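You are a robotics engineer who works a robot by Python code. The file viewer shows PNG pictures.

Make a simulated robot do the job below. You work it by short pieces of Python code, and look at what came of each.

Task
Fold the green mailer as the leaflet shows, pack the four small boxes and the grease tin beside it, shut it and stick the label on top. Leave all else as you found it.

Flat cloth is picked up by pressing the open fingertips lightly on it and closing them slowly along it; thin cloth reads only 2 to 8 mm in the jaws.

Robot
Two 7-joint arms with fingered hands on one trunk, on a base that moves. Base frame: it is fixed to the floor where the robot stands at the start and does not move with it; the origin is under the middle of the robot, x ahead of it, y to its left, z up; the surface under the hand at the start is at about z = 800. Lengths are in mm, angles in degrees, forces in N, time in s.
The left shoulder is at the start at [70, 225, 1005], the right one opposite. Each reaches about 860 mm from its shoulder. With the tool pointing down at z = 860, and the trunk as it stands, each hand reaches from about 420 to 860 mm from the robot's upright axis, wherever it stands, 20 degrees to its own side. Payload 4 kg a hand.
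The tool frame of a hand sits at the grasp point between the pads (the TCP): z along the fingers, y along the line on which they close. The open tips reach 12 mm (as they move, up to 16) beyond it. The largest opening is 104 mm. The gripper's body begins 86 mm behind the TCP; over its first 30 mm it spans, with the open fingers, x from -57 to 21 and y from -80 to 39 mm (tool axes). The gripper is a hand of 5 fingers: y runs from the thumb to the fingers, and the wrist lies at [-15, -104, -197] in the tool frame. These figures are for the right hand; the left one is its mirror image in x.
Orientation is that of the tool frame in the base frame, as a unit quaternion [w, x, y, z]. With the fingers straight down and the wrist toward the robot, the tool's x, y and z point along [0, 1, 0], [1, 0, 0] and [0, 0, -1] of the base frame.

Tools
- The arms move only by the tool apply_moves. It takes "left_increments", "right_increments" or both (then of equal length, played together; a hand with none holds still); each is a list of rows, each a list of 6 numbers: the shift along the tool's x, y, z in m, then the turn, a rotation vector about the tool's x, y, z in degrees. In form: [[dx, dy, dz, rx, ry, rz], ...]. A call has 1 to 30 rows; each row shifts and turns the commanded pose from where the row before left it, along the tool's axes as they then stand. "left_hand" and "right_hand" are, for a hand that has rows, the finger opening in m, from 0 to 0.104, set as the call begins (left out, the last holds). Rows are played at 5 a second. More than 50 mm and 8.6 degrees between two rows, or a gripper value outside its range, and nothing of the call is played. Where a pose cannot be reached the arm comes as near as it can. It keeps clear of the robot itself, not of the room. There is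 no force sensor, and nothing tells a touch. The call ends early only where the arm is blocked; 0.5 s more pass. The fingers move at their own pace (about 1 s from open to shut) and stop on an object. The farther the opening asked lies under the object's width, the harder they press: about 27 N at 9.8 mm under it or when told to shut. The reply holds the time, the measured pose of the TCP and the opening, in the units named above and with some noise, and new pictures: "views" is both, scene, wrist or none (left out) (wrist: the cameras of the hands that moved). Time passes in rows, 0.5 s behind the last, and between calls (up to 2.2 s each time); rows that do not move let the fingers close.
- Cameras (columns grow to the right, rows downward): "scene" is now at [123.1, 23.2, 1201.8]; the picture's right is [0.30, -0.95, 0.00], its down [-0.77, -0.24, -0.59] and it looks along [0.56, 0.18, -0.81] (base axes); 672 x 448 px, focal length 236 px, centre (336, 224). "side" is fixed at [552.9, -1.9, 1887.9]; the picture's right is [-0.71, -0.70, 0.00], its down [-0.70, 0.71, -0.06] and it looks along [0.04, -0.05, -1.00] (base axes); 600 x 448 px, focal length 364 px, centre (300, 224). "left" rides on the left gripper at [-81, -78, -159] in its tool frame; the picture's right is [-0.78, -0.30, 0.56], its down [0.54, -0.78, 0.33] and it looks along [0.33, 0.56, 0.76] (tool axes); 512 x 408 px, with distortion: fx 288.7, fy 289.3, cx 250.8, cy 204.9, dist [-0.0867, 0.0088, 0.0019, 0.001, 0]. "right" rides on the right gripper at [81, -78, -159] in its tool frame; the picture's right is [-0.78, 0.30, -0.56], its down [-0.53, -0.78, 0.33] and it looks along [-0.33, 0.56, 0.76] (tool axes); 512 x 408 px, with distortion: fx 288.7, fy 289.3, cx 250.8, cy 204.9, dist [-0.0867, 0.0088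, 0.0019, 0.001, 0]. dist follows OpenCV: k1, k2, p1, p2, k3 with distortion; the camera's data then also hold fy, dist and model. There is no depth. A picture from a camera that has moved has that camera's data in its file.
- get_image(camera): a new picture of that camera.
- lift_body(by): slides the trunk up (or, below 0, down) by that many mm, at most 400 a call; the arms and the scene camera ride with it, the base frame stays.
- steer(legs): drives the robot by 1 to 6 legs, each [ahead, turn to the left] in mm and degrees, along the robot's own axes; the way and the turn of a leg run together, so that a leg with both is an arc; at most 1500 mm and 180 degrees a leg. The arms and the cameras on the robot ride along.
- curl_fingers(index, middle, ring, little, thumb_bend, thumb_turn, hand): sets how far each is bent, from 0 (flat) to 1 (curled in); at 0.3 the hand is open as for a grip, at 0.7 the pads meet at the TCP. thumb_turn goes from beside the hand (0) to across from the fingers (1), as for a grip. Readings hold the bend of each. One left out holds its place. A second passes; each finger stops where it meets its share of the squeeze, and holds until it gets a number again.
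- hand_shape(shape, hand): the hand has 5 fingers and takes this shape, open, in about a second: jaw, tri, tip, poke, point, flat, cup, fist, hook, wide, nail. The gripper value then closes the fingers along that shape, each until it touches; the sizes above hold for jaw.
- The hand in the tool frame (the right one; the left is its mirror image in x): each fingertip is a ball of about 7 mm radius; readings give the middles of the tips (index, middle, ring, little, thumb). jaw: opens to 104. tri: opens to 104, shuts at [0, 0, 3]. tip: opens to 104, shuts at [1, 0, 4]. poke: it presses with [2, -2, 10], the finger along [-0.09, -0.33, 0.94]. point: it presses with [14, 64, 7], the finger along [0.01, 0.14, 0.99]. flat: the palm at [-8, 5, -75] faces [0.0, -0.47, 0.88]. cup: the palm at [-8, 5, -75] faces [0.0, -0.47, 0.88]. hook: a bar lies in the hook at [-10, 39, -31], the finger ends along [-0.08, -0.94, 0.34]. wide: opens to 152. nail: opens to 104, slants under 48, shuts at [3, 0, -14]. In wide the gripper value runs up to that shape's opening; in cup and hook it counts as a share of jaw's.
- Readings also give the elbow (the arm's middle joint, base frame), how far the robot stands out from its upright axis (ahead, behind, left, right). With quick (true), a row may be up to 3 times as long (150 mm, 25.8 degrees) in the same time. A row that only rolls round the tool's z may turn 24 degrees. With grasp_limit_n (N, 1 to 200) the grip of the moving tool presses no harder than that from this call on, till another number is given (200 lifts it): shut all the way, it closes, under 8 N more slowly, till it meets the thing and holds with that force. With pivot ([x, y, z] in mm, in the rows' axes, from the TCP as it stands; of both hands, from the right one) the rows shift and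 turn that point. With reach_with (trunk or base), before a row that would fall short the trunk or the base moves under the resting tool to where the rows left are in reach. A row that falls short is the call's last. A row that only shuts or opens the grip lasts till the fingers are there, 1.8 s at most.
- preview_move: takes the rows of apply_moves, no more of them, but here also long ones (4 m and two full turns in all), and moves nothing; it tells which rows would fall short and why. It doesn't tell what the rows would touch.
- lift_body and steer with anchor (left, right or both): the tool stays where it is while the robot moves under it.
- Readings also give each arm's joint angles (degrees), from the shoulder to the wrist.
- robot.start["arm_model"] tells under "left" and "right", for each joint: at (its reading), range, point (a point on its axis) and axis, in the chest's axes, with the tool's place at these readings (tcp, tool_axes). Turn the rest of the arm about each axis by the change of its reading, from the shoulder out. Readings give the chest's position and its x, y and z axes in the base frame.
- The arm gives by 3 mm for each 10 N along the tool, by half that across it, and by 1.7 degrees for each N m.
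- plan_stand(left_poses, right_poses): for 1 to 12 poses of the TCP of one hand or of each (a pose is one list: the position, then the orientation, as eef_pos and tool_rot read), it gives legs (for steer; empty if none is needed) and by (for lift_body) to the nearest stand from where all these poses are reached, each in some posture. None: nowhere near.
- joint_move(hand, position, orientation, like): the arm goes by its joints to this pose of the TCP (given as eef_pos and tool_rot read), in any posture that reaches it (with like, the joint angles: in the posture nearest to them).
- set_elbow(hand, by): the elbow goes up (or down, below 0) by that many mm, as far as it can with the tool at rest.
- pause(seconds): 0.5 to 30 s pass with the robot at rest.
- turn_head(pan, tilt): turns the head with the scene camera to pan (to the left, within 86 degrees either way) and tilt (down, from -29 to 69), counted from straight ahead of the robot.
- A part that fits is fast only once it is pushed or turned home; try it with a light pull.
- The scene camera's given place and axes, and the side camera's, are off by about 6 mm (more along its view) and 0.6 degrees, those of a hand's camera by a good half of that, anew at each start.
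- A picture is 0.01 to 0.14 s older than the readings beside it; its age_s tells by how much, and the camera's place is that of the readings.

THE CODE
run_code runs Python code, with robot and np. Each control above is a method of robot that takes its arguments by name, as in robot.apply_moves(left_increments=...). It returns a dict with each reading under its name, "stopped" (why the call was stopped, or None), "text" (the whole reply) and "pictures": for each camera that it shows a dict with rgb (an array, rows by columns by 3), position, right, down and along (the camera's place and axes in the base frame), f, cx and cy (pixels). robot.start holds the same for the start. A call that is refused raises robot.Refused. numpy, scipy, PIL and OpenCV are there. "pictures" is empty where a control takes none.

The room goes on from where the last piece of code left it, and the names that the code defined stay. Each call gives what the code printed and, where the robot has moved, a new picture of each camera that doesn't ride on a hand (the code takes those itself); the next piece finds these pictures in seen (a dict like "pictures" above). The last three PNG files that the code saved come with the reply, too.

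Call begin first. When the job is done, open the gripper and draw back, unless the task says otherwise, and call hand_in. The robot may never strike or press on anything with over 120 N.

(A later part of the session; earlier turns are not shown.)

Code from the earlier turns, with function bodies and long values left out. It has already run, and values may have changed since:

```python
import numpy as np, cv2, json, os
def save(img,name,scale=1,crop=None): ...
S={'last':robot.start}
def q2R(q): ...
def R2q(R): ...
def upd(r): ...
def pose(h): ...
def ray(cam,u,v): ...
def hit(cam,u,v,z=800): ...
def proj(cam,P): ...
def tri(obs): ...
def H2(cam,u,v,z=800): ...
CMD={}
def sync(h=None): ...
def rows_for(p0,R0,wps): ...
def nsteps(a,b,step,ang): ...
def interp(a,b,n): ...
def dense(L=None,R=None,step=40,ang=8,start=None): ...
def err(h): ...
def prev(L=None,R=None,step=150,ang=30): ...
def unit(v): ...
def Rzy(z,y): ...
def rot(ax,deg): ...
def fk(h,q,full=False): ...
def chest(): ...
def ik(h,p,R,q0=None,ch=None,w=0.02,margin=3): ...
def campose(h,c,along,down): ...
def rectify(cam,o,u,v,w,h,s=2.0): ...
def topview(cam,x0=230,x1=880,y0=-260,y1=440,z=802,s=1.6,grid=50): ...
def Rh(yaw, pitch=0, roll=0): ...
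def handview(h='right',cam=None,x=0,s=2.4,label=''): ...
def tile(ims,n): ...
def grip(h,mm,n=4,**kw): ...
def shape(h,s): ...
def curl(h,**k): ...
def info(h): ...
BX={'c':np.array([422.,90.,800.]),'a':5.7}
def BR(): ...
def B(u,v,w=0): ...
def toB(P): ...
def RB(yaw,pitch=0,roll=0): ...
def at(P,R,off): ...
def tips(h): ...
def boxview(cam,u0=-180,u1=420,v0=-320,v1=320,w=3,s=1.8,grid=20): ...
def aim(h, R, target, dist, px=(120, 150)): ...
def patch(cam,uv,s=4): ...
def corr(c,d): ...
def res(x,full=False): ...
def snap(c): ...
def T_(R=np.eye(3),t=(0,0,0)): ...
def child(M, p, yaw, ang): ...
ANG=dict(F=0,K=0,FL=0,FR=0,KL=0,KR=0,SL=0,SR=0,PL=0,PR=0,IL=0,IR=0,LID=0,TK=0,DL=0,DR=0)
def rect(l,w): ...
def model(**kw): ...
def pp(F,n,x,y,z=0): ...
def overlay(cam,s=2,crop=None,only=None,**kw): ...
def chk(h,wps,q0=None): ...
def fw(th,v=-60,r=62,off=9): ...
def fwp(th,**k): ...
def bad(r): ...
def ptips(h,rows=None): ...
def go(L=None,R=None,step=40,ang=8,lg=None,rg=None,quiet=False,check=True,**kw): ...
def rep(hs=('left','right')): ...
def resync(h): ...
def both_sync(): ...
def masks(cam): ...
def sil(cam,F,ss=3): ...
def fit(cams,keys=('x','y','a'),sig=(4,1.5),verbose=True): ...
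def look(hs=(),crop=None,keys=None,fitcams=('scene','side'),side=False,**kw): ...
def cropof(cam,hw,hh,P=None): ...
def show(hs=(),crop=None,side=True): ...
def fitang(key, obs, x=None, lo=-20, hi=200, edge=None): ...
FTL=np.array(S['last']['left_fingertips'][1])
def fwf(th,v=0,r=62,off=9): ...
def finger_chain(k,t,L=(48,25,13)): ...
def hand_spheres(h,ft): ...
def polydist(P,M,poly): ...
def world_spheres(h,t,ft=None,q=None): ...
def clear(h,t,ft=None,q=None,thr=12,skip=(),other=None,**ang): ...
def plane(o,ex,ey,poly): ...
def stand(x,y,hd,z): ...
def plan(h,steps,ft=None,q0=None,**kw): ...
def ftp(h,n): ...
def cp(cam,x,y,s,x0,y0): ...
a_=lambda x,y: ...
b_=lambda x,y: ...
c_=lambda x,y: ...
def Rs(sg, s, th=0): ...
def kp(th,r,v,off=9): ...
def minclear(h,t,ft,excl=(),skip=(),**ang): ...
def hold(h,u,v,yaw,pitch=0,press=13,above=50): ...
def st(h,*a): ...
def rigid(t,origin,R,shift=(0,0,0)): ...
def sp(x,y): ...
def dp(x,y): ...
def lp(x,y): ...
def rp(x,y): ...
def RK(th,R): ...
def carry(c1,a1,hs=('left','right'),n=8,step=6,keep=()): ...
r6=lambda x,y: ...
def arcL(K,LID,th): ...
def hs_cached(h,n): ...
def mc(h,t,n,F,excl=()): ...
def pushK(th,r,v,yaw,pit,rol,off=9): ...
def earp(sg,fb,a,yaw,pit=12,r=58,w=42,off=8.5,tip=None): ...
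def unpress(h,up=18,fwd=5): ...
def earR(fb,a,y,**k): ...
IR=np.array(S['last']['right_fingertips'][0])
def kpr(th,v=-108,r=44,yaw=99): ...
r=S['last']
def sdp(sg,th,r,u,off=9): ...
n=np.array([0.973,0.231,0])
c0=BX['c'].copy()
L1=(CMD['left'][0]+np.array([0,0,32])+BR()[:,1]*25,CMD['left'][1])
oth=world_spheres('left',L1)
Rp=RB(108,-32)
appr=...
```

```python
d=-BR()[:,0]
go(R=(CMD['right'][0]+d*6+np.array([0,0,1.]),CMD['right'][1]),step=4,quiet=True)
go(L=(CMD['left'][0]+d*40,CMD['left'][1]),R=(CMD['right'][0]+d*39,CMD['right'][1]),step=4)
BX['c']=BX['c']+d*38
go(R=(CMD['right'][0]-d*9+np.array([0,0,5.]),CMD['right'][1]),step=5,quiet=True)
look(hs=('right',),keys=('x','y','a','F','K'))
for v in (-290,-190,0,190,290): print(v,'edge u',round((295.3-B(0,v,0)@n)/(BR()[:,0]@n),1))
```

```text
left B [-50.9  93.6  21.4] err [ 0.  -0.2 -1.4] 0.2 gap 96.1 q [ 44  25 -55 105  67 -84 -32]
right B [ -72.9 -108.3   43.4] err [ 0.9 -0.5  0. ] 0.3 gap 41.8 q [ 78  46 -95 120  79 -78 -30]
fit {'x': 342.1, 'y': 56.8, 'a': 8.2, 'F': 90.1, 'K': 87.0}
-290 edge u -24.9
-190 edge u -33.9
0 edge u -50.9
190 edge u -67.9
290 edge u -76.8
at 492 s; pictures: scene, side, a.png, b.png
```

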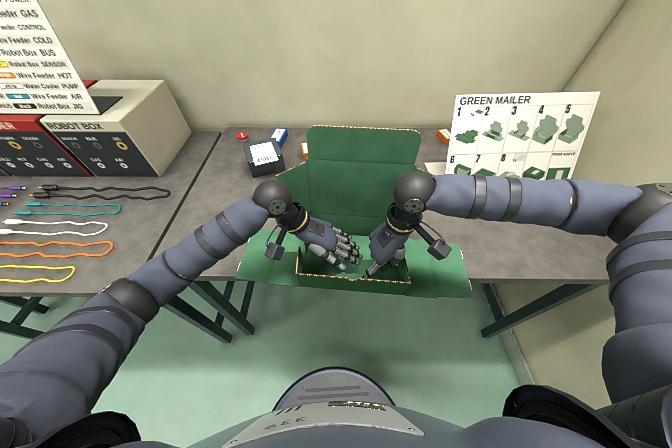

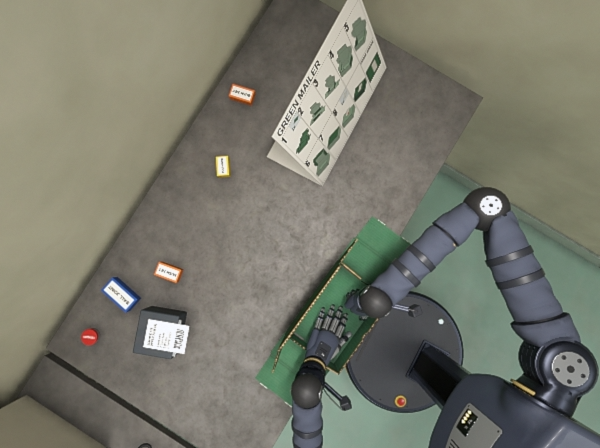

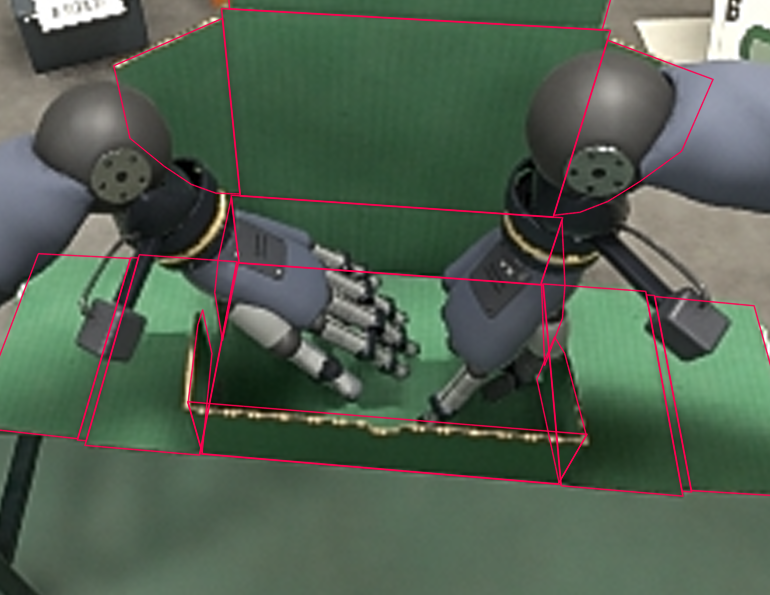

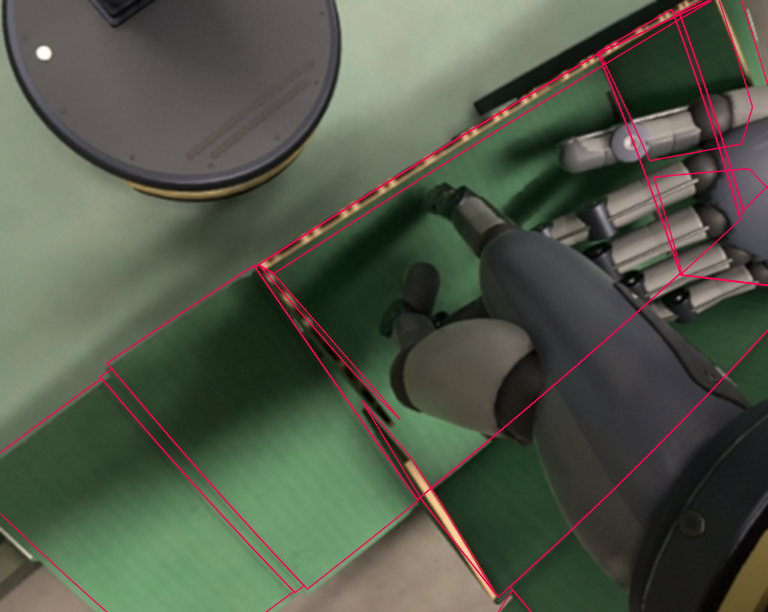

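```python
ANG['F']=89; ANG['FR']=95
p=CMD['right'][0]
out=[(p+np.array([0,0,50.])+BR()[:,0]*3,CMD['right'][1]),(p+np.array([0,0,115.])+BR()[:,0]*3,CMD['right'][1]),at(B(-90,-150,150),RB(90,-10),IR)]
plan('right',[(t,{}) for t in out],ft=ftp('right','index'),other=world_spheres('left',pose('left')),thr=14)
t=at(B(2,-26,9),RB(-90,-9),FTL); print(clear('left',t,thr=25))
go(R=out,step=30)
go(L=at(B(2,-26,20),RB(-90,-9),FTL),step=12,quiet=True)
go(L=at(B(2,-26,9-15),RB(-90,-9),FTL),step=6)
st('left')
look(keys=('x','y','a'))
```

```text
[ -14 -114   98] [ 84  47 -91 120  86 -83 -31]  
[ -14 -114  163] [ 91  47 -86 120  95 -89 -31]  
[ -78 -249  142] [ 88  92 -90 132 108 -69 -47]  
floor:middleT-1,ringT+6,indexT+6 table:middleT+1,ringT+8,indexT+8
right B [ -76.4 -250.2  142.6] err [ 1.3 -1.1  0.9] 0.2 gap 45.3 q [ 80  92 -82 131 109 -70 -46]
left B [-7.7 82.2 -3.8] err [1.  0.  4.5] 1.9 gap 96.1 q [ 43  23 -56  99  67 -81 -39]
[1.  0.  4.5] 1.9 [[-17.2, -16.8, 8.5], [-47.2, 19.4, 35.3]] [-39.6, 57.1, -46.9]
fit {'x': 342.9, 'y': 54.5, 'a': 8.2}
at 497 s; pictures: scene, side, a.png
```

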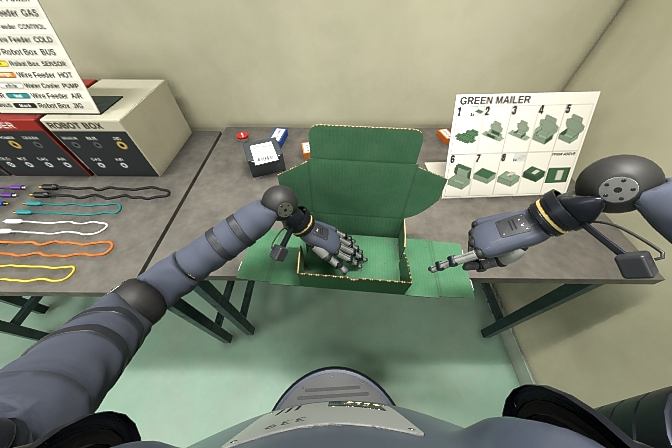

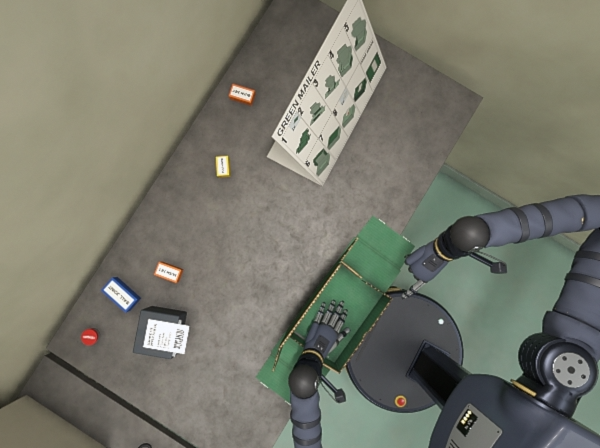

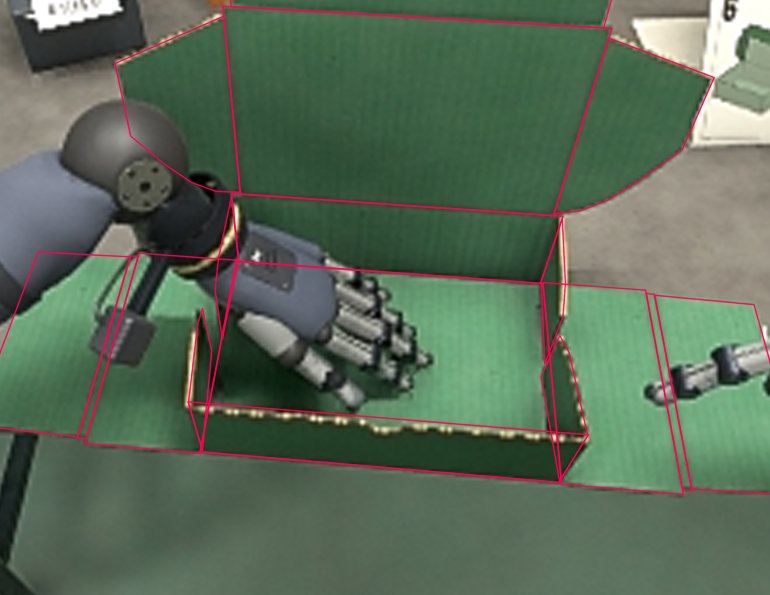

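```python
def liftp(sg,th,u=-62,r=62,off=9):
    s=min(max(th,0)/70.,1)
    return at(sdp(sg,th,r,u+12*s,off),RB(-sg*(46+26*s),42-24*s),IR*np.array([-sg,1,1]))
appr=[at(B(-140,-190,90),RB(72,12),IR),at(B(-135,-190,10),RB(56,32),IR),at(B(-120,-189,-17),RB(46,42),IR),liftp(-1,-8)]
ths=(0,10,22,35,50,65,78,88)
w=[liftp(-1,t) for t in ths]
plan('right',[(t,{}) for t in appr]+[(t,{'SR':a}) for t,a in zip(w,ths)],ft=ftp('right','index'),other=world_spheres('left',pose('left')),thr=8)
print(prev(R=appr+w))
```

```text
[-156 -278   45] [  89  120 -122  131  123  -43  -83]  
[-163 -253  -62] [  88  112 -144  123  161  -23 -124] IK34 
[-149 -237 -100] [  87  107 -144  125  161  -13 -117] IK66 
[ -91 -235 -100] [  91   97 -144  123  161   -5 -108] IK59 SR:indexM+6,indexP+6,indexT+7 PR:indexP+6,indexM+6 IR:indexP+6,indexM+6
[ -91 -237  -91] [  92  100 -144  123  161   -7 -109] IK58 SR:indexM-3,indexT-2,indexP+0 PR:indexM-3,indexP-2,indexT+5 IR:indexM-2,indexP-2,palm+5
[ -89 -243  -77] [  93  102 -144  122  161  -12 -112] IK49 SR:indexM-2,indexT-1,indexP+3 PR:indexM-1,indexP+0,indexT+5 IR:indexP+0,indexM+0
[ -86 -248  -59] [  95  102 -144  121  161  -16 -114] IK36 SR:indexT+0,indexM+0,indexP+7 PR:indexM+2,indexP+4,indexT+5 IR:indexM+3,indexP+4
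[ -82 -250  -41] [  96  102 -144  119  161  -20 -115] IK23 SR:indexT+0,indexM+2 PR:indexM+5,indexT+6 IR:indexM+7
[ -75 -248  -21] [  98   99 -144  117  161  -24 -115] IK8 SR:indexT+0,indexM+4 PR:indexM+7,indexT+8
[ -67 -243   -3] [  97   96 -140  116  155  -28 -108]  SR:indexT-1,indexM+6
[ -64 -232    6] [  96   95 -136  118  147  -27  -99]  SR:indexT-1,indexM+8
[ -64 -221    9] [  96   94 -136  120  146  -26  -97]  FR:indexT+7 SR:indexT-1
right hand would fall short: row 2, 3, 4, 5, 6, 7, 8, 9 (row 2: joint 3, 5 at its end (1 is at the shoulder); short by 43.0 mm and 10.0 degrees; another posture of the arm reaches the last pose; with reach_with the robot looks for a place from which the rows are in reach)
right fingertips at the last pose, as now bent (base frame): [[314.0, -89.0, 861.0], [318.0, -199.0, 861.0], [332.0, -207.0, 865.0], [343.0, -210.0, 869.0], [305.0, -149.0, 852.0]]
{'stopped': None, 'text': 'right hand would fall short: row 2, 3, 4, 5, 6, 7, 8, 9 (row 2: joint 3, 5 at its end (1 is at the shoulder); short by 43.0 mm and 10.0 degrees; another posture of the arm reaches the last pose; with reach_with the robot looks for a place from which the rows are in reach)\nright fingertips at the last pose, as now bent (base frame): [[314.0, -89.0, 861.0], [318.0, -199.0, 861.0], [332.0, -207.0, 865.0], [343.0, -210.0, 869.0], [305.0, -149.0, 852.0]]', 'right hand would fall short': 'row 2, 3, 4, 5, 6, 7, 8, 9 (row 2: joint 3, 5 at its end (1 is at the shoulder); short by 43.0 mm and 10.0 degrees; another posture of the arm reaches the last pose; with reach_with the robot looks for a place from which the rows are in reach)', 'right fingertips at the last pose, as now bent (base frame)': [[314.0, -89.0, 861.0], [318.0, -199.0, 861.0], [332.0, -207.0, 865.0], [343.0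, -210.0, 869.0], [305.0, -149.0, 852.0]], 'pictures': {}}
at 497 s; pictures: scene, side
```

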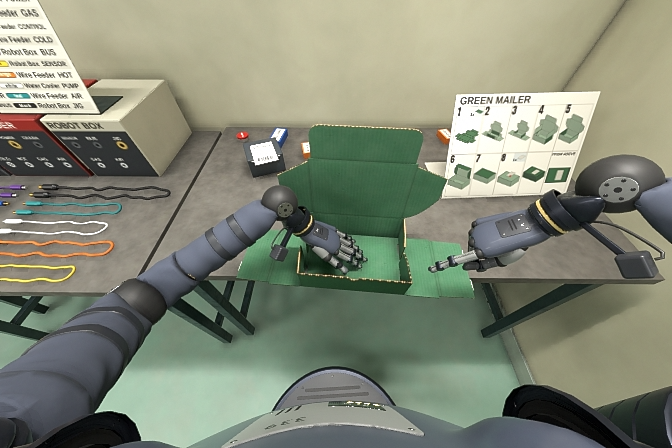

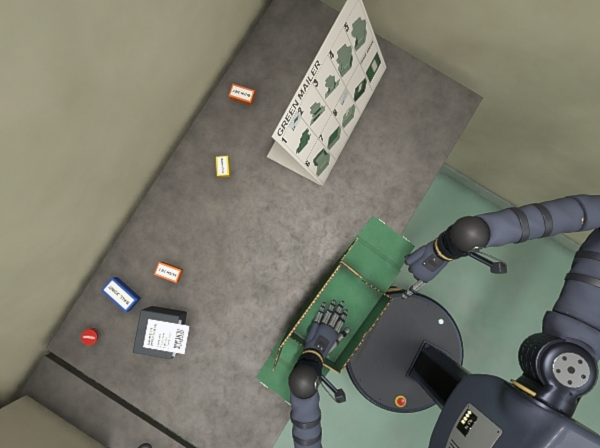

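```python
am=robot.start['arm_model']['right']
print(am.keys() if isinstance(am,dict) else type(am))
JR={}
for h in ('left','right'):
    m=robot.start['arm_model'][h]
    js=m['joints'] if 'joints' in m else None
    JR[h]=np.array([j['range'] for j in js]); print(h,JR[h].tolist())
def rollp(sg,phi,r=55,wT=38,u=-12,sT=-9.5,base=90):
    f=np.radians(phi); H=np.array([6.5*np.sin(f/2),84+6.5*np.cos(f/2)])
    F=H+r*np.array([np.sin(f),np.cos(f)])+8.2*np.array([-np.cos(f),np.sin(f)]); T=np.array([sT,wT]); D=F-T
    pit=np.degrees(np.arctan2(D[1],D[0])); M=(F+T)/2; gap=np.linalg.norm(D)-15
    R=RB(-sg*90,pit); P=B(u,sg*(127-M[0]),M[1])
    return (P-R[:,2]*3,R),gap,pit
rp_=[rollp(-1,p)[0] for p in (55,70,90,120,150)]+[rollp(-1,180,r=50,wT=34)[0]]
rng=np.random.default_rng(0)
def follow(h,wps,q0):
    q=q0; E=0; M=1e9; Q=[]
    for p,R in wps:
        q,e1,e2=ik(h,p,R,q); E=max(E,e1+e2*3); M=min(M,np.min(np.minimum(q-JR[h][:,0],JR[h][:,1]-q))); Q.append(q)
    return E,M,Q
for nm,path in (('lift',appr[1:]+w),('roll',rp_)):
    res=[]
    for i in range(14):
        q0=rng.uniform(JR['right'][:,0]*0.7,JR['right'][:,1]*0.7)
        q0,e1,e2=ik('right',*path[0],q0); q0,e1,e2=ik('right',*path[0],q0)
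        if e1>1: continue
        E,M,Q=follow('right',path,q0); res.append((round(E,1),round(M),Q[0].round().astype(int).tolist(),Q[-1].round().astype(int).tolist()))
    print(nm); [print(r) for r in sorted(res,key=lambda r:(r[0]>1,-r[1]))]
```

```text
dict_keys(['at', 'range', 'point', 'axis', 'slides', 'tcp', 'tool_axes'])
Traceback (most recent call last):
  File "code107", line 8, in <module>
    JR[h]=np.array([j['range'] for j in js]); print(h,JR[h].tolist())
                                        ^^
TypeError: 'NoneType' object is not iterable
at 497 s; pictures: none, as the robot has not moved
```

```python
JR={h:np.array(robot.start['arm_model'][h]['range'],float) for h in ('left','right')}; print(JR)
def rollp(sg,phi,r=55,wT=38,u=-12,sT=-9.5):
    f=np.radians(phi); H=np.array([6.5*np.sin(f/2),84+6.5*np.cos(f/2)])
    F=H+r*np.array([np.sin(f),np.cos(f)])+8.2*np.array([-np.cos(f),np.sin(f)]); T=np.array([sT,wT]); D=F-T
    pit=np.degrees(np.arctan2(D[1],D[0])); M=(F+T)/2; gap=np.linalg.norm(D)-15
    R=RB(-sg*90,pit); P=B(u,sg*(127-M[0]),M[1])
    return (P-R[:,2]*3,R),gap,pit
rp_=[rollp(-1,p)[0] for p in (55,70,90,120,150)]+[rollp(-1,180,r=50,wT=34)[0]]
rng=np.random.default_rng(0)
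def follow(h,wps,q0):
    q=q0; E=0; M=1e9; Q=[]
    for p,R in wps:
        q,e1,e2=ik(h,p,R,q); E=max(E,e1+e2*3); M=min(M,np.min(np.minimum(q-JR[h][:,0],JR[h][:,1]-q))); Q.append(q)
    return E,M,Q
def postures(h,path,N=14,top=6):
    res=[]
    for i in range(N):
        q0=rng.uniform(JR[h][:,0]*0.7,JR[h][:,1]*0.7)
        q0,e1,e2=ik(h,*path[0],q0); q0,e1,e2=ik(h,*path[0],q0)
        if e1>1: continue
        E,M,Q=follow(h,path,q0); res.append((round(float(E),1),round(M),Q[0].round().astype(int).tolist(),Q[-1].round().astype(int).tolist()))
    for r in sorted(res,key=lambda r:(r[0]>1,-r[1]))[:top]: print(r)
for nm,path in (('lift',appr[1:]+w),('roll',rp_)):
    print(nm); postures('right',path,N=20,top=10)
```

```text
{'left': array([[ -66.,  170.],
       [ -23.,  147.],
       [-147.,  147.],
       [   2.,  144.],
       [-164.,  164.],
       [-115.,  115.],
       [-172.,  172.]]), 'right': array([[ -66.,  170.],
       [ -23.,  147.],
       [-147.,  147.],
       [   2.,  144.],
       [-164.,  164.],
       [-115.,  115.],
       [-172.,  172.]])}
lift
(0.0, 24, [37, 90, -117, 113, 50, 46, -11], [44, 93, -86, 120, -27, 24, 77])
(0.0, 24, [-5, 90, -75, 113, 50, 46, -11], [-1, 94, -43, 120, -19, 23, 70])
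(0.0, 24, [23, 90, -103, 113, 50, 46, -11], [31, 93, -74, 120, -25, 24, 75])
(0.0, 24, [-8, 90, -72, 113, 50, 46, -11], [-5, 94, -39, 120, -18, 23, 69])
(0.0, 22, [-44, 12, 37, 113, 103, -74, -94], [-23, 34, 23, 120, 90, -78, -64])
(0.0, 20, [-46, 15, 34, 113, 106, -69, -95], [-26, 39, 22, 120, 92, -73, -64])
(0.0, 19, [-47, 16, 33, 113, -73, 68, 85], [-26, 40, 21, 120, -87, 71, 116])
(0.0, 18, [49, 90, -129, 113, 50, 46, -11], [55, 93, -97, 120, -28, 24, 78])
(0.0, 15, [-51, 90, -30, 113, 50, 46, -11], [-41, 109, -14, 120, 29, 24, 28])
(0.0, 11, [-55, 29, 26, 113, -60, 54, 77], [-36, 60, 15, 120, -73, 50, 112])
roll
(0.0, 27, [22, 66, -52, 97, -5, 61, 59], [56, 67, -73, 117, -85, 53, 138])
(0.0, 27, [1, 50, -16, 97, -32, 67, 80], [30, 59, -41, 117, -93, 67, 139])
(0.0, 27, [-2, 39, -4, 97, -45, 75, 90], [21, 52, -28, 117, -98, 76, 138])
(0.0, 27, [-1, 41, -5, 97, -43, 74, 89], [22, 53, -30, 117, -97, 75, 138])
(0.0, 27, [41, 69, -77, 97, 6, 61, 49], [79, 67, -101, 117, -78, 43, 136])
(0.0, 27, [-1, 29, 5, 97, 125, -82, -83], [16, 44, -18, 117, 78, -86, -44])
(0.0, 27, [-2, 32, 3, 97, 128, -81, -85], [17, 46, -20, 117, 79, -83, -44])
(0.0, 27, [43, 70, -80, 97, 8, 61, 48], [82, 67, -105, 117, -77, 42, 136])
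(0.0, 25, [-1, 25, 9, 97, 121, -86, -81], [15, 40, -14, 117, 75, -90, -45])
(0.0, 23, [0, 23, 11, 97, 120, -88, -80], [14, 38, -13, 117, 74, -92, -46])
at 497 s; pictures: none, as the robot has not moved
```

```python
go(R=at(B(-125,-195,125),RB(80,14),IR),step=30)
print(S['last']['right_elbow'])
r=upd(robot.set_elbow(hand='right',by=-330)); print(r['stopped'],r['right_elbow']); rep(('right',))
plan('right',[(t,{}) for t in appr]+[(t,{'SR':a}) for t,a in zip(w,ths)],ft=ftp('right','index'),other=world_spheres('left',pose('left')),thr=8)
_=prev(R=appr+w)
```

```text
right B [-127.1 -282.1   77.9] err [1.  0.8 0.8] 0.4 gap 45.3 q [  80  112 -107  125  135  -49  -90]
[20.6, -526.5, 1174.7]
None [-14.1, -416.4, 920.9]
right B [-126.7 -283.9   78. ] err [ 1.3 -1.   0.9] 0.5 gap 45.3 q [ 153  145 -136  125  100  -99  -64]
[-156 -278   45] [ 133  144 -136  131   99  -79  -67]  
[-163 -253  -62] [ 116  144 -144  120  118  -54  -91] IK59 
[-149 -237 -100] [ 115  144 -144  119  122  -49  -90] IK105 
[ -91 -235 -100] [ 125  144 -144  117  116  -52  -82] IK118 SR:indexM+6,indexP+6,indexT+7 PR:indexP+6,indexM+6 IR:indexP+6,indexM+6
[ -91 -237  -91] [ 125  144 -144  118  116  -51  -83] IK111 SR:indexM-3,indexT-2,indexP+0 PR:indexM-3,indexP-2,indexT+5 IR:indexM-2,indexP-2,palm+5
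[ -89 -243  -77] [ 126  144 -144  117  115  -54  -82] IK96 SR:indexM-2,indexT-1,indexP+3 PR:indexM-1,indexP+0,indexT+5 IR:indexP+0,indexM+0
[ -86 -248  -59] [ 129  144 -144  118  112  -57  -81] IK79 SR:indexT+0,indexM+0,indexP+7 PR:indexM+2,indexP+4,indexT+5 IR:indexM+3,indexP+4
[ -82 -250  -41] [ 132  144 -144  118  109  -60  -78] IK64 SR:indexT+0,indexM+2 PR:indexM+5,indexT+6 IR:indexM+7
[ -75 -248  -21] [ 137  144 -144  120  104  -66  -74] IK53 SR:indexT+0,indexM+4 PR:indexM+7,indexT+8
[ -67 -243   -3] [ 142  144 -144  121  100  -72  -71] IK49 SR:indexT-1,indexM+6
[ -64 -232    6] [ 144  144 -144  124   98  -73  -69] IK52 SR:indexT-1,indexM+8
[ -64 -221    9] [ 143  144 -144  126   98  -72  -67] IK57 FR:indexT+7 SR:indexT-1
right hand would fall short: row 2, 3, 4, 5, 6, 7, 8, 9, 10, 11, 12 (row 2: joint 2, 3 at its end (1 is at the shoulder); short by 45.0 mm and 11.0 degrees; another posture of the arm reaches the last pose; with reach_with the robot looks for a place from which the rows are in reach)
right fingertips at the last pose, as now bent (base frame): [[314.0, -89.0, 861.0], [318.0, -200.0, 861.0], [332.0, -207.0, 865.0], [343.0, -210.0, 869.0], [305.0, -149.0, 852.0]]
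at 500 s; pictures: scene, side
```

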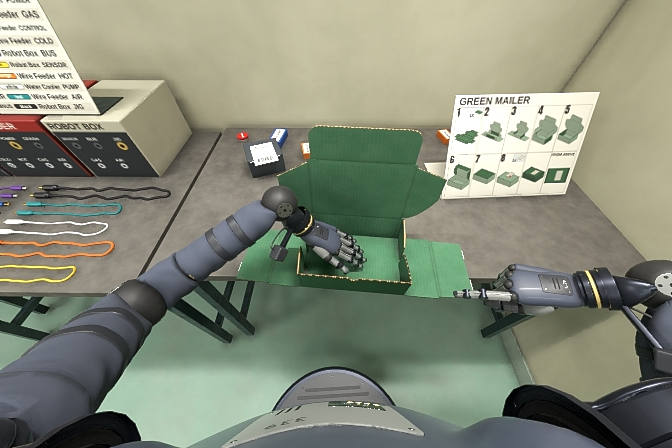

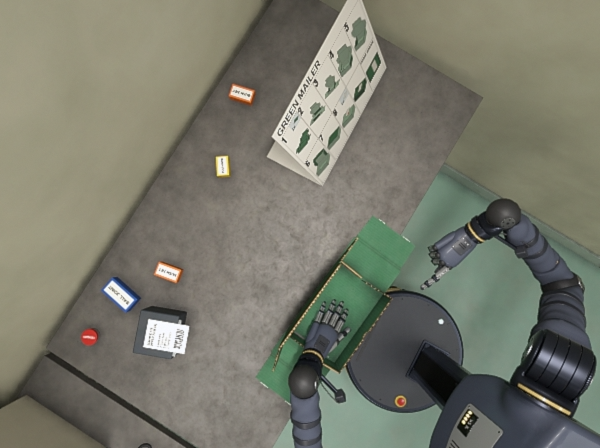

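```python
def selfm(h,t,q0,q3_to,n=12):
    # walk along the self-motion by biasing the seed's q3
    q=ik(h,*t,q0)[0]; out=[q]
    for i in range(40):
        s=q.copy(); d=np.clip(q3_to-q[2],-14,14); s[2]+=d; s[0]-=d*0.5
        q,e1,e2=ik(h,*t,s)
        if e1>1: break
        out.append(q)
        if abs(q[2]-q3_to)<3: break
    return out
qup=np.array([70,75,-82,110,130,-60,-90.])
for (u,v,w_,yaw,pit) in ((0,-200,130,75,20),(20,-220,130,70,25),(-20,-200,130,60,30),(20,-240,110,60,30),(-30,-170,140,70,20)):
    t=at(B(u,v,w_),RB(yaw,pit),IR); o=selfm('right',t,qup,10)
    print((u,v,w_,yaw,pit),o[0].round().astype(int),o[len(o)//2].round().astype(int),o[-1].round().astype(int),'maxq2',max(q[1] for q in o).round(), clear('right',t,ft=ftp('right','index'),q=o[-1],thr=25))
```

```text
(0, -200, 130, 75, 20) [ 65  94 -92 107 152 -46 -96] [  11   97  -42  107  161  -44 -104] [  11   97  -42  107  161  -44 -104] maxq2 97.0 
(20, -220, 130, 70, 25) [  87   94 -117  103  161  -46 -104] [  88   94 -117  102  161  -46 -104] [  88   94 -117  102  161  -46 -104] maxq2 94.0 
(-20, -200, 130, 60, 30) [ 100  107 -134  117  161  -33 -107] [ 100  107 -134  117  161  -33 -107] [ 100  107 -134  117  161  -33 -107] maxq2 107.0 
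(20, -240, 110, 60, 30) [ 113  103 -144  105  161  -39 -107] [ 113  103 -144  105  161  -39 -107] [ 113  103 -144  105  161  -39 -107] maxq2 103.0 
(-30, -170, 140, 70, 20) [ 67 101 -96 121 148 -35 -90] [  33  102  -67  121  161  -32 -101] [  33  102  -67  121  161  -32 -101] maxq2 102.0
at 500 s; pictures: none, as the robot has not moved
```

```python
r=upd(robot.set_elbow(hand='right',by=255)); print(r['stopped'],r['right_elbow']); rep(('right',))
go(R=at(B(-75,-160,165),RB(90,-10),IR),step=30)
print([k for k in S['last'] if 'joint' in k])
```

```text
None [18.7, -526.2, 1176.9]
right B [-126.4 -284.    78.1] err [ 1.6 -1.1  1. ] 0.5 gap 45.3 q [  80  112 -107  125  135  -50  -90]
right B [ -61.9 -258.   156.1] err [ 0.8  1.1 -0.6] 0.2 gap 45.3 q [ 81  91 -79 127 111 -72 -49]
['left_joint angles', 'right_joint angles', "right joints allow a turn about the tool's z of"]
at 505 s; pictures: scene, side
```

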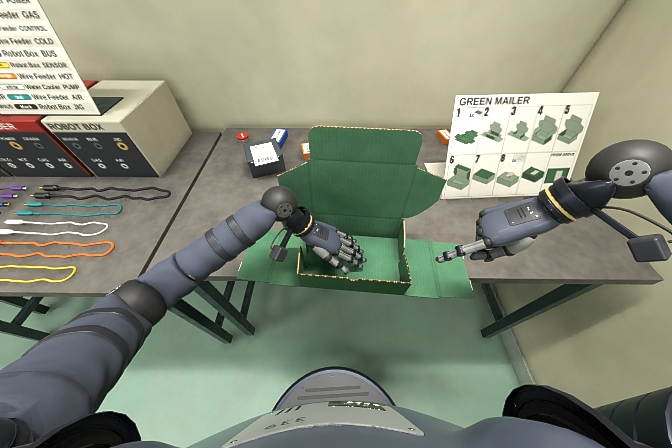

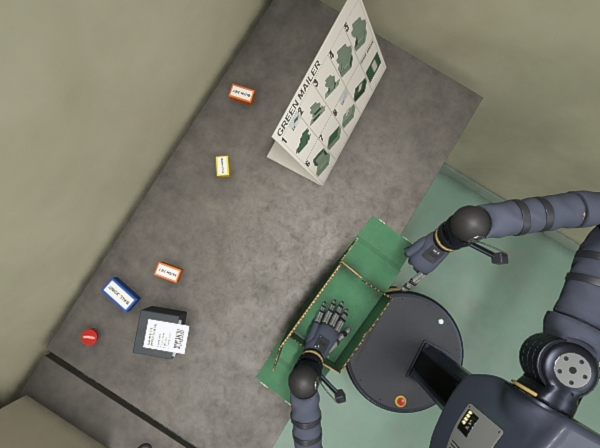

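```python
from scipy.spatial.transform import Rotation as Rot
def quat(R): x,y,z,w=Rot.from_matrix(R).as_quat(); return [float(w),float(x),float(y),float(z)]
def jm(h,t,like):
    r=upd(robot.joint_move(hand=h,position=[float(x) for x in t[0]],orientation=quat(t[1]),like=[float(x) for x in like])); CMD[h]=(np.array(t[0]),t[1]); print(r['stopped']); rep((h,))
q=np.array(S['last']['right_joint angles']); s=q.copy(); s[0]=2; s[2]=q[0]+q[2]-2; s[1]=80
q2,e1,e2=ik('right',*CMD['right'],s); print(q2.round(),e1,e2)
print([np.linalg.norm(fk('right',q+(q2-q)*k)[0]-fk('right',q)[0]).round() for k in np.linspace(0,1,6)])
jm('right',CMD['right'],q2)
```

```text
[ -3.  81.  10. 127. 106. -81. -46.] 0.008033757416251976 0.003088144212275454
[np.float64(0.0), np.float64(5.0), np.float64(11.0), np.float64(13.0), np.float64(10.0), np.float64(1.0)]
None
right B [ -62.  -258.8  156.8] err [0.7 0.3 0.1] 0.2 gap 45.3 q [ -2  80   9 127 106 -83 -46]
at 509 s; pictures: scene, side
```

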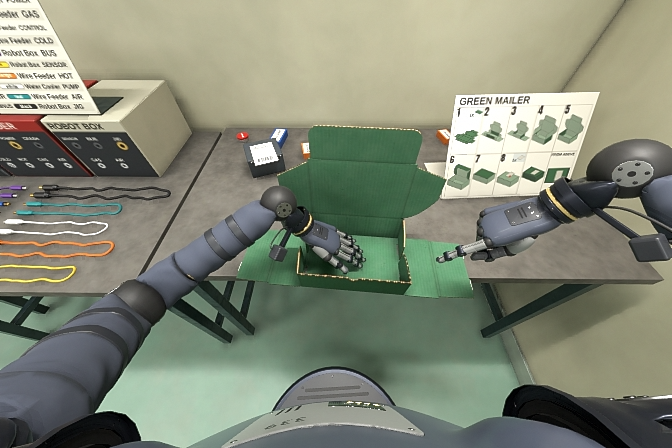

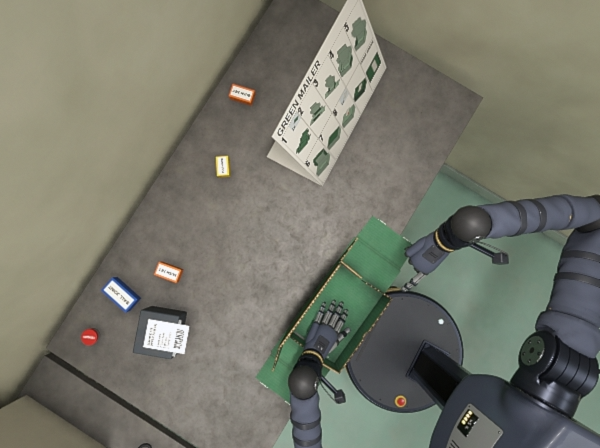

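```python
go(R=at(B(-125,-195,125),RB(78,16),IR),step=30)
r=upd(robot.set_elbow(hand='right',by=-220)); print(r['stopped'],r['right_elbow']); rep(('right',))
plan('right',[(t,{}) for t in appr]+[(t,{'SR':a}) for t,a in zip(w,ths)],ft=ftp('right','index'),other=world_spheres('left',pose('left')),thr=5)
_=prev(R=appr+w)
```

```text
right B [-131.4 -278.7   74.1] err [-0.7  2.4  0. ] 0.1 gap 45.3 q [-33  36  44 126 103 -92 -66]
None [1.7, -350.4, 870.4]
right B [-131.6 -278.5   74.6] err [-0.9  2.5  0.5] 0.2 gap 45.3 q [ -18   23   47  126   95 -112  -63]
[-156 -278   45] [ -25   16   49  131   87 -109  -65]  
[-163 -253  -62] [-28  -5  52 112  88 -97 -92]  
[-149 -237 -100] [ -25  -12   54  102   92  -92 -103]  
[ -91 -235 -100] [-19  -9  51  99  88 -89 -99]  
[ -91 -237  -91] [-19  -9  51 101  88 -89 -98]  SR:indexM-3,indexT-2,indexP+0 PR:indexM-3,indexP-2 IR:indexM-2,indexP-2
[ -89 -243  -77] [-19  -6  50 104  86 -91 -93]  SR:indexM-2,indexT-1,indexP+3 PR:indexM-1,indexP+0,indexT+5 IR:indexP+0,indexM+0
[ -86 -248  -59] [-18  -2  48 107  84 -94 -87]  SR:indexT+0,indexM+0 PR:indexM+2,indexP+4 IR:indexM+3,indexP+4
[ -82 -250  -41] [-17   2  46 111  82 -97 -82]  SR:indexT+0,indexM+2 PR:indexM+5
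[ -75 -248  -21] [ -15    7   42  114   79 -100  -76]  SR:indexT+0,indexM+4
[ -67 -243   -3] [ -11   12   38  116   77 -104  -71]  SR:indexT-1
[ -64 -232    6] [ -10   13   36  118   76 -105  -69]  SR:indexT-1
[ -64 -221    9] [ -10   12   34  119   75 -104  -68]  SR:indexT-1
every row is in reach
right fingertips at the last pose, as now bent (base frame): [[313.0, -89.0, 861.0], [317.0, -199.0, 861.0], [331.0, -207.0, 866.0], [342.0, -210.0, 869.0], [304.0, -148.0, 852.0]]
at 511 s; pictures: scene, side
```

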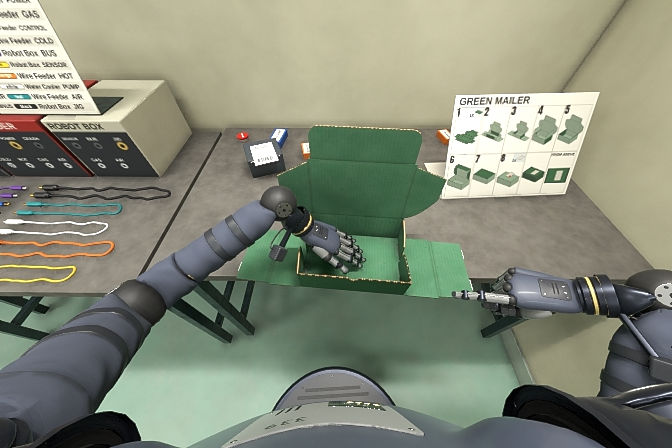

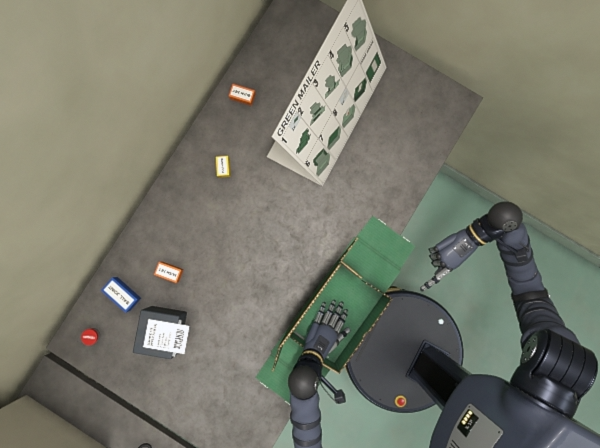

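```python
r=upd(robot.set_elbow(hand='right',by=70)); rep(('right',))
go(R=appr[:3],step=30)
go(R=appr[3],step=15)
st('right')
look(hs=('right',))
```

```text
right B [-131.7 -278.7   74.3] err [-1.   2.4  0.2] 0.2 gap 45.3 q [-33  36  44 126 103 -93 -66]
right B [-147.5 -235.  -101. ] err [ 1.4  1.7 -0.8] 0.4 gap 45.3 q [ -42    7   30  102  114  -66 -109]
right B [ -89.1 -235.5 -100.2] err [ 1.9 -0.6 -0.5] 0.3 gap 45.3 q [ -36   15   24   99  115  -59 -106]
[ 1.9 -0.6 -0.5] 0.3 [[-58.9, -187.3, -18.4], [-93.8, -225.4, -51.1]] [10.2, 35.9, -33.8]
at 516 s; pictures: scene, side, a.png, b.png
```

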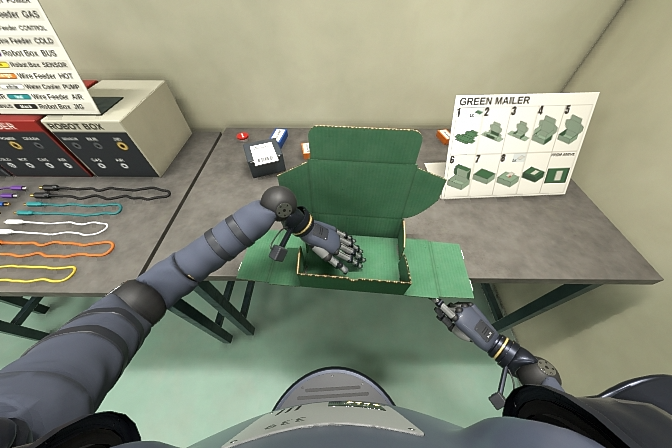

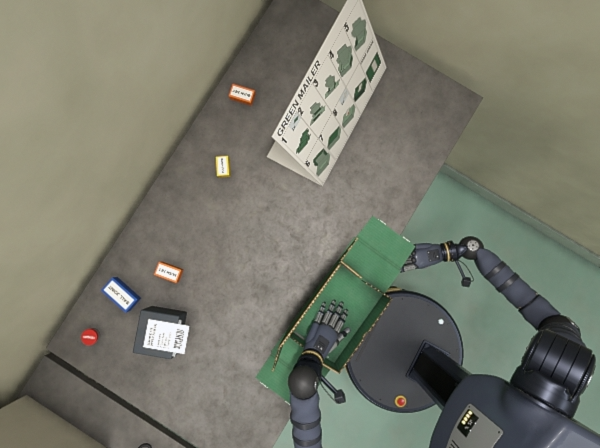

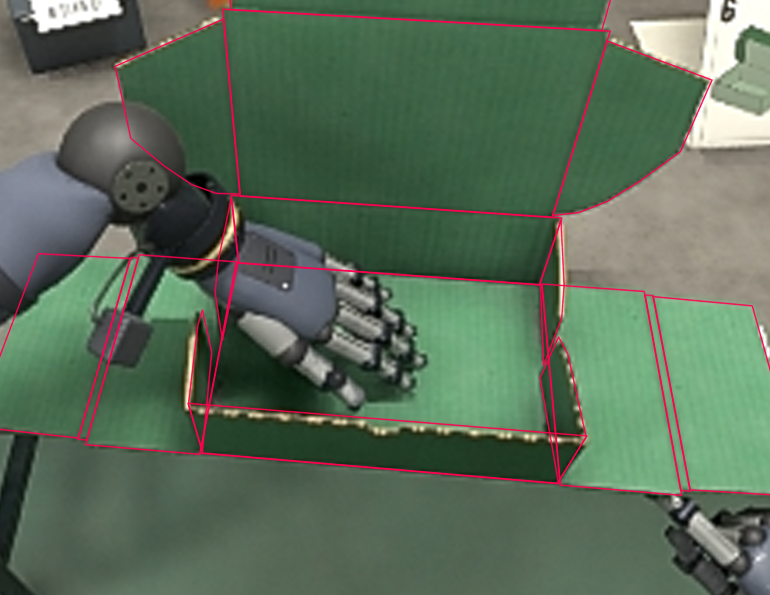

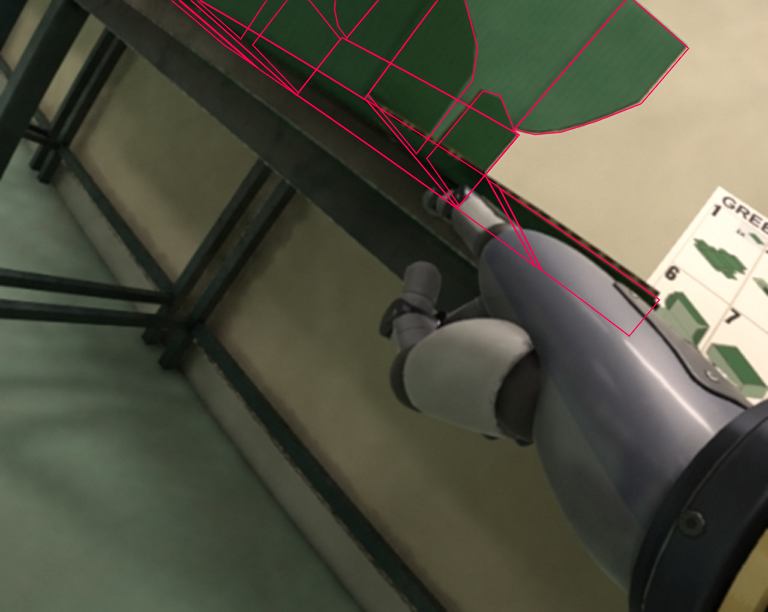

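```python
go(R=w[:5],step=8,ang=4)
st('right'); st('left')
look(hs=('right',),SR=50)
```

```text
right B [ -74.3 -248.2  -21.2] err [ 0.9 -0.1 -0.5] 0.4 gap 44.8 q [-37  40  23 114 105 -59 -77]
[ 0.9 -0.1 -0.5] 0.4 [[-50.4, -175.4, 38.9], [-75.5, -227.0, 24.4]] [10.2, 35.9, -33.8]
[ 0.8 -2.7  6.8] 2.9 [[-20.2, -16.7, 12.7], [-48.1, 20.0, 38.6]] [-39.6, 57.1, -46.9]
at 519 s; pictures: scene, side, a.png, b.png
```

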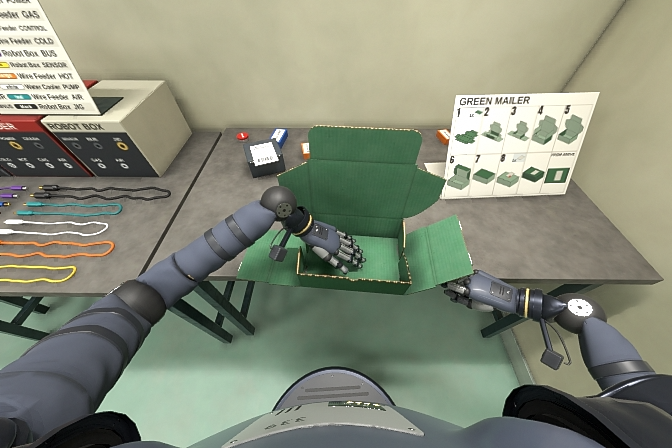

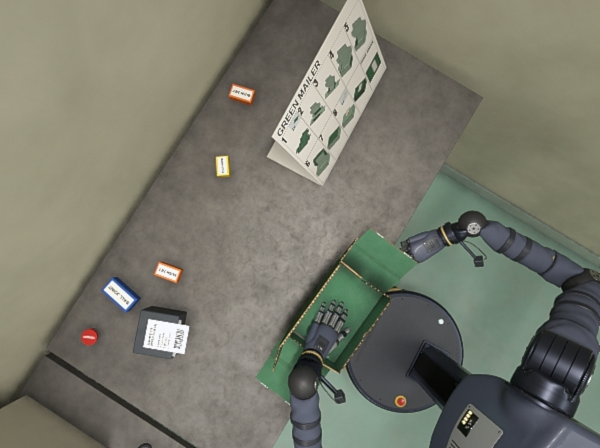

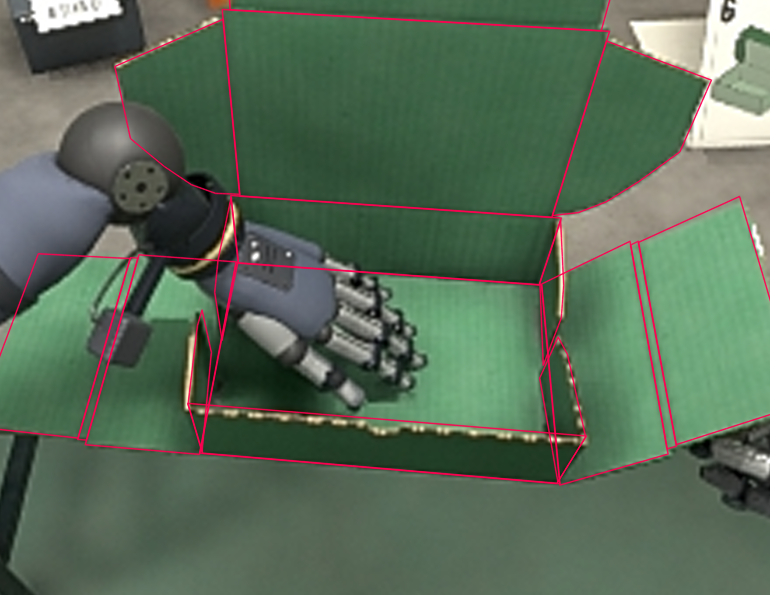

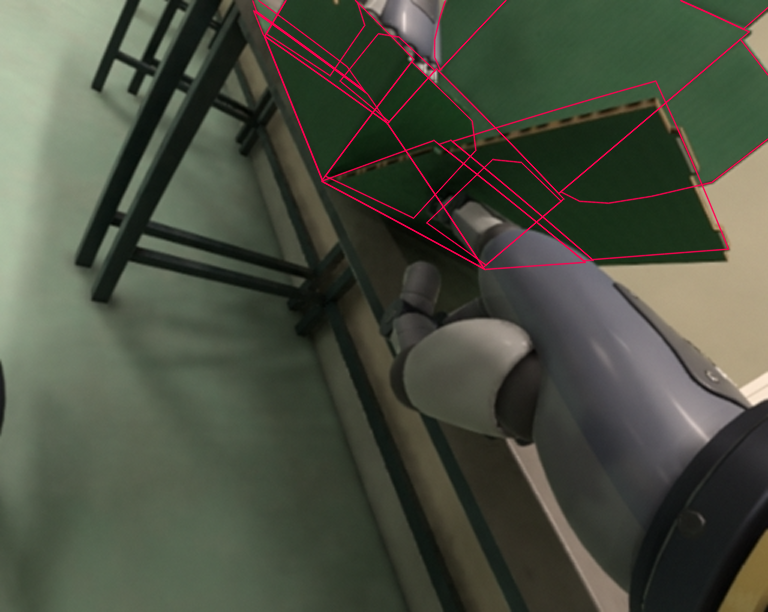

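```python
go(R=w[5:]+[liftp(-1,90)],step=6,ang=4)
st('right'); st('left')
look(hs=('right',),SR=88)
```

```text
right B [ -64.2 -219.5   10.3] err [-0.1 -0.2  1.2] 0.2 gap 47.9 q [-31  50  17 120 100 -59 -65]
[-0.1 -0.2  1.2] 0.2 [[-42.2, -137.8, 66.5], [-66.7, -193.8, 53.6]] [10.2, 35.9, -33.8]
[ 0.9 -2.9  6.8] 2.9 [[-20.1, -16.9, 12.7], [-48.0, 19.8, 38.6]] [-39.6, 57.1, -46.9]
at 521 s; pictures: scene, side, a.png, b.png
```

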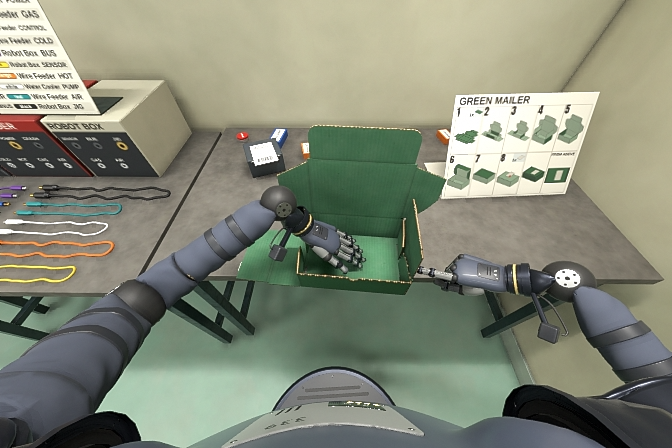

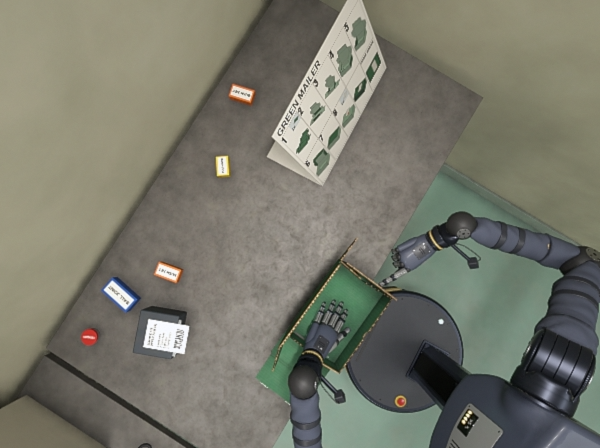

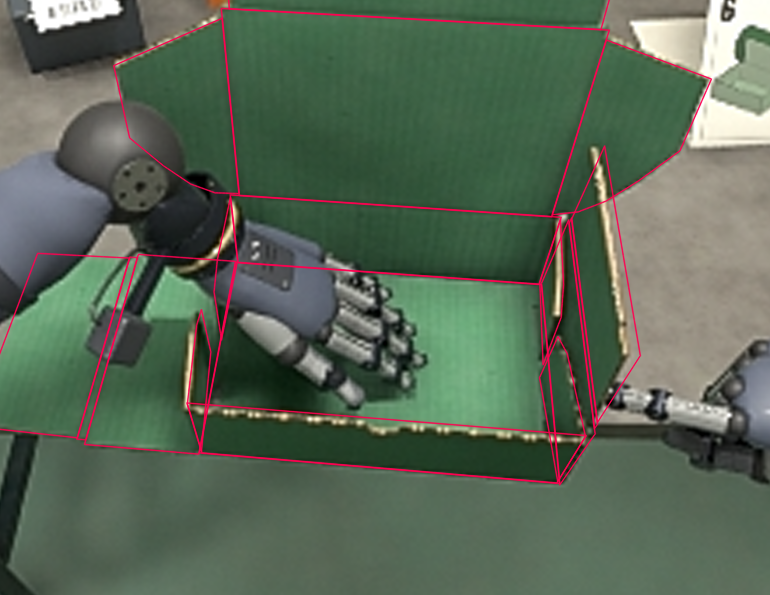

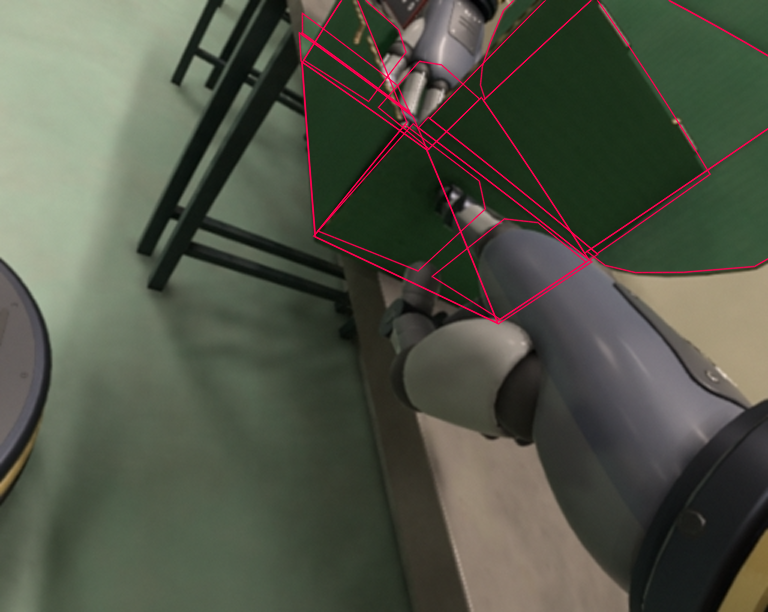

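```python
go(R=[liftp(-1,75),liftp(-1,60),liftp(-1,48),at(B(-70,-235,45),RB(68,24),IR),at(B(-75,-290,70),RB(76,26),IR)],step=12,ang=5)
r=shape('right','jaw'); grip('right',90); info('right')
look(hs=('right',),keys=('x','y','a','SR'),SR=57)
```

```text
right B [ -82.3 -364.8    4.7] err [-1.   1.2 -0.3] 0.2 gap 45.1 q [-35  50  32  93 121 -83 -95]
jaw 90.0 [0.36, 0.35, 0.35, 0.36, 0.35, 0.98] [[6.4, 50.9, 4.5], [-11.7, 52.2, 3.9], [-27.6, 53.5, -0.7], [-43.0, 52.1, -16.6], [-0.4, -52.9, 2.6]]
fit {'x': 342.3, 'y': 55.7, 'a': 7.7, 'SR': 54.6}
at 528 s; pictures: scene, side, a.png, b.png
```

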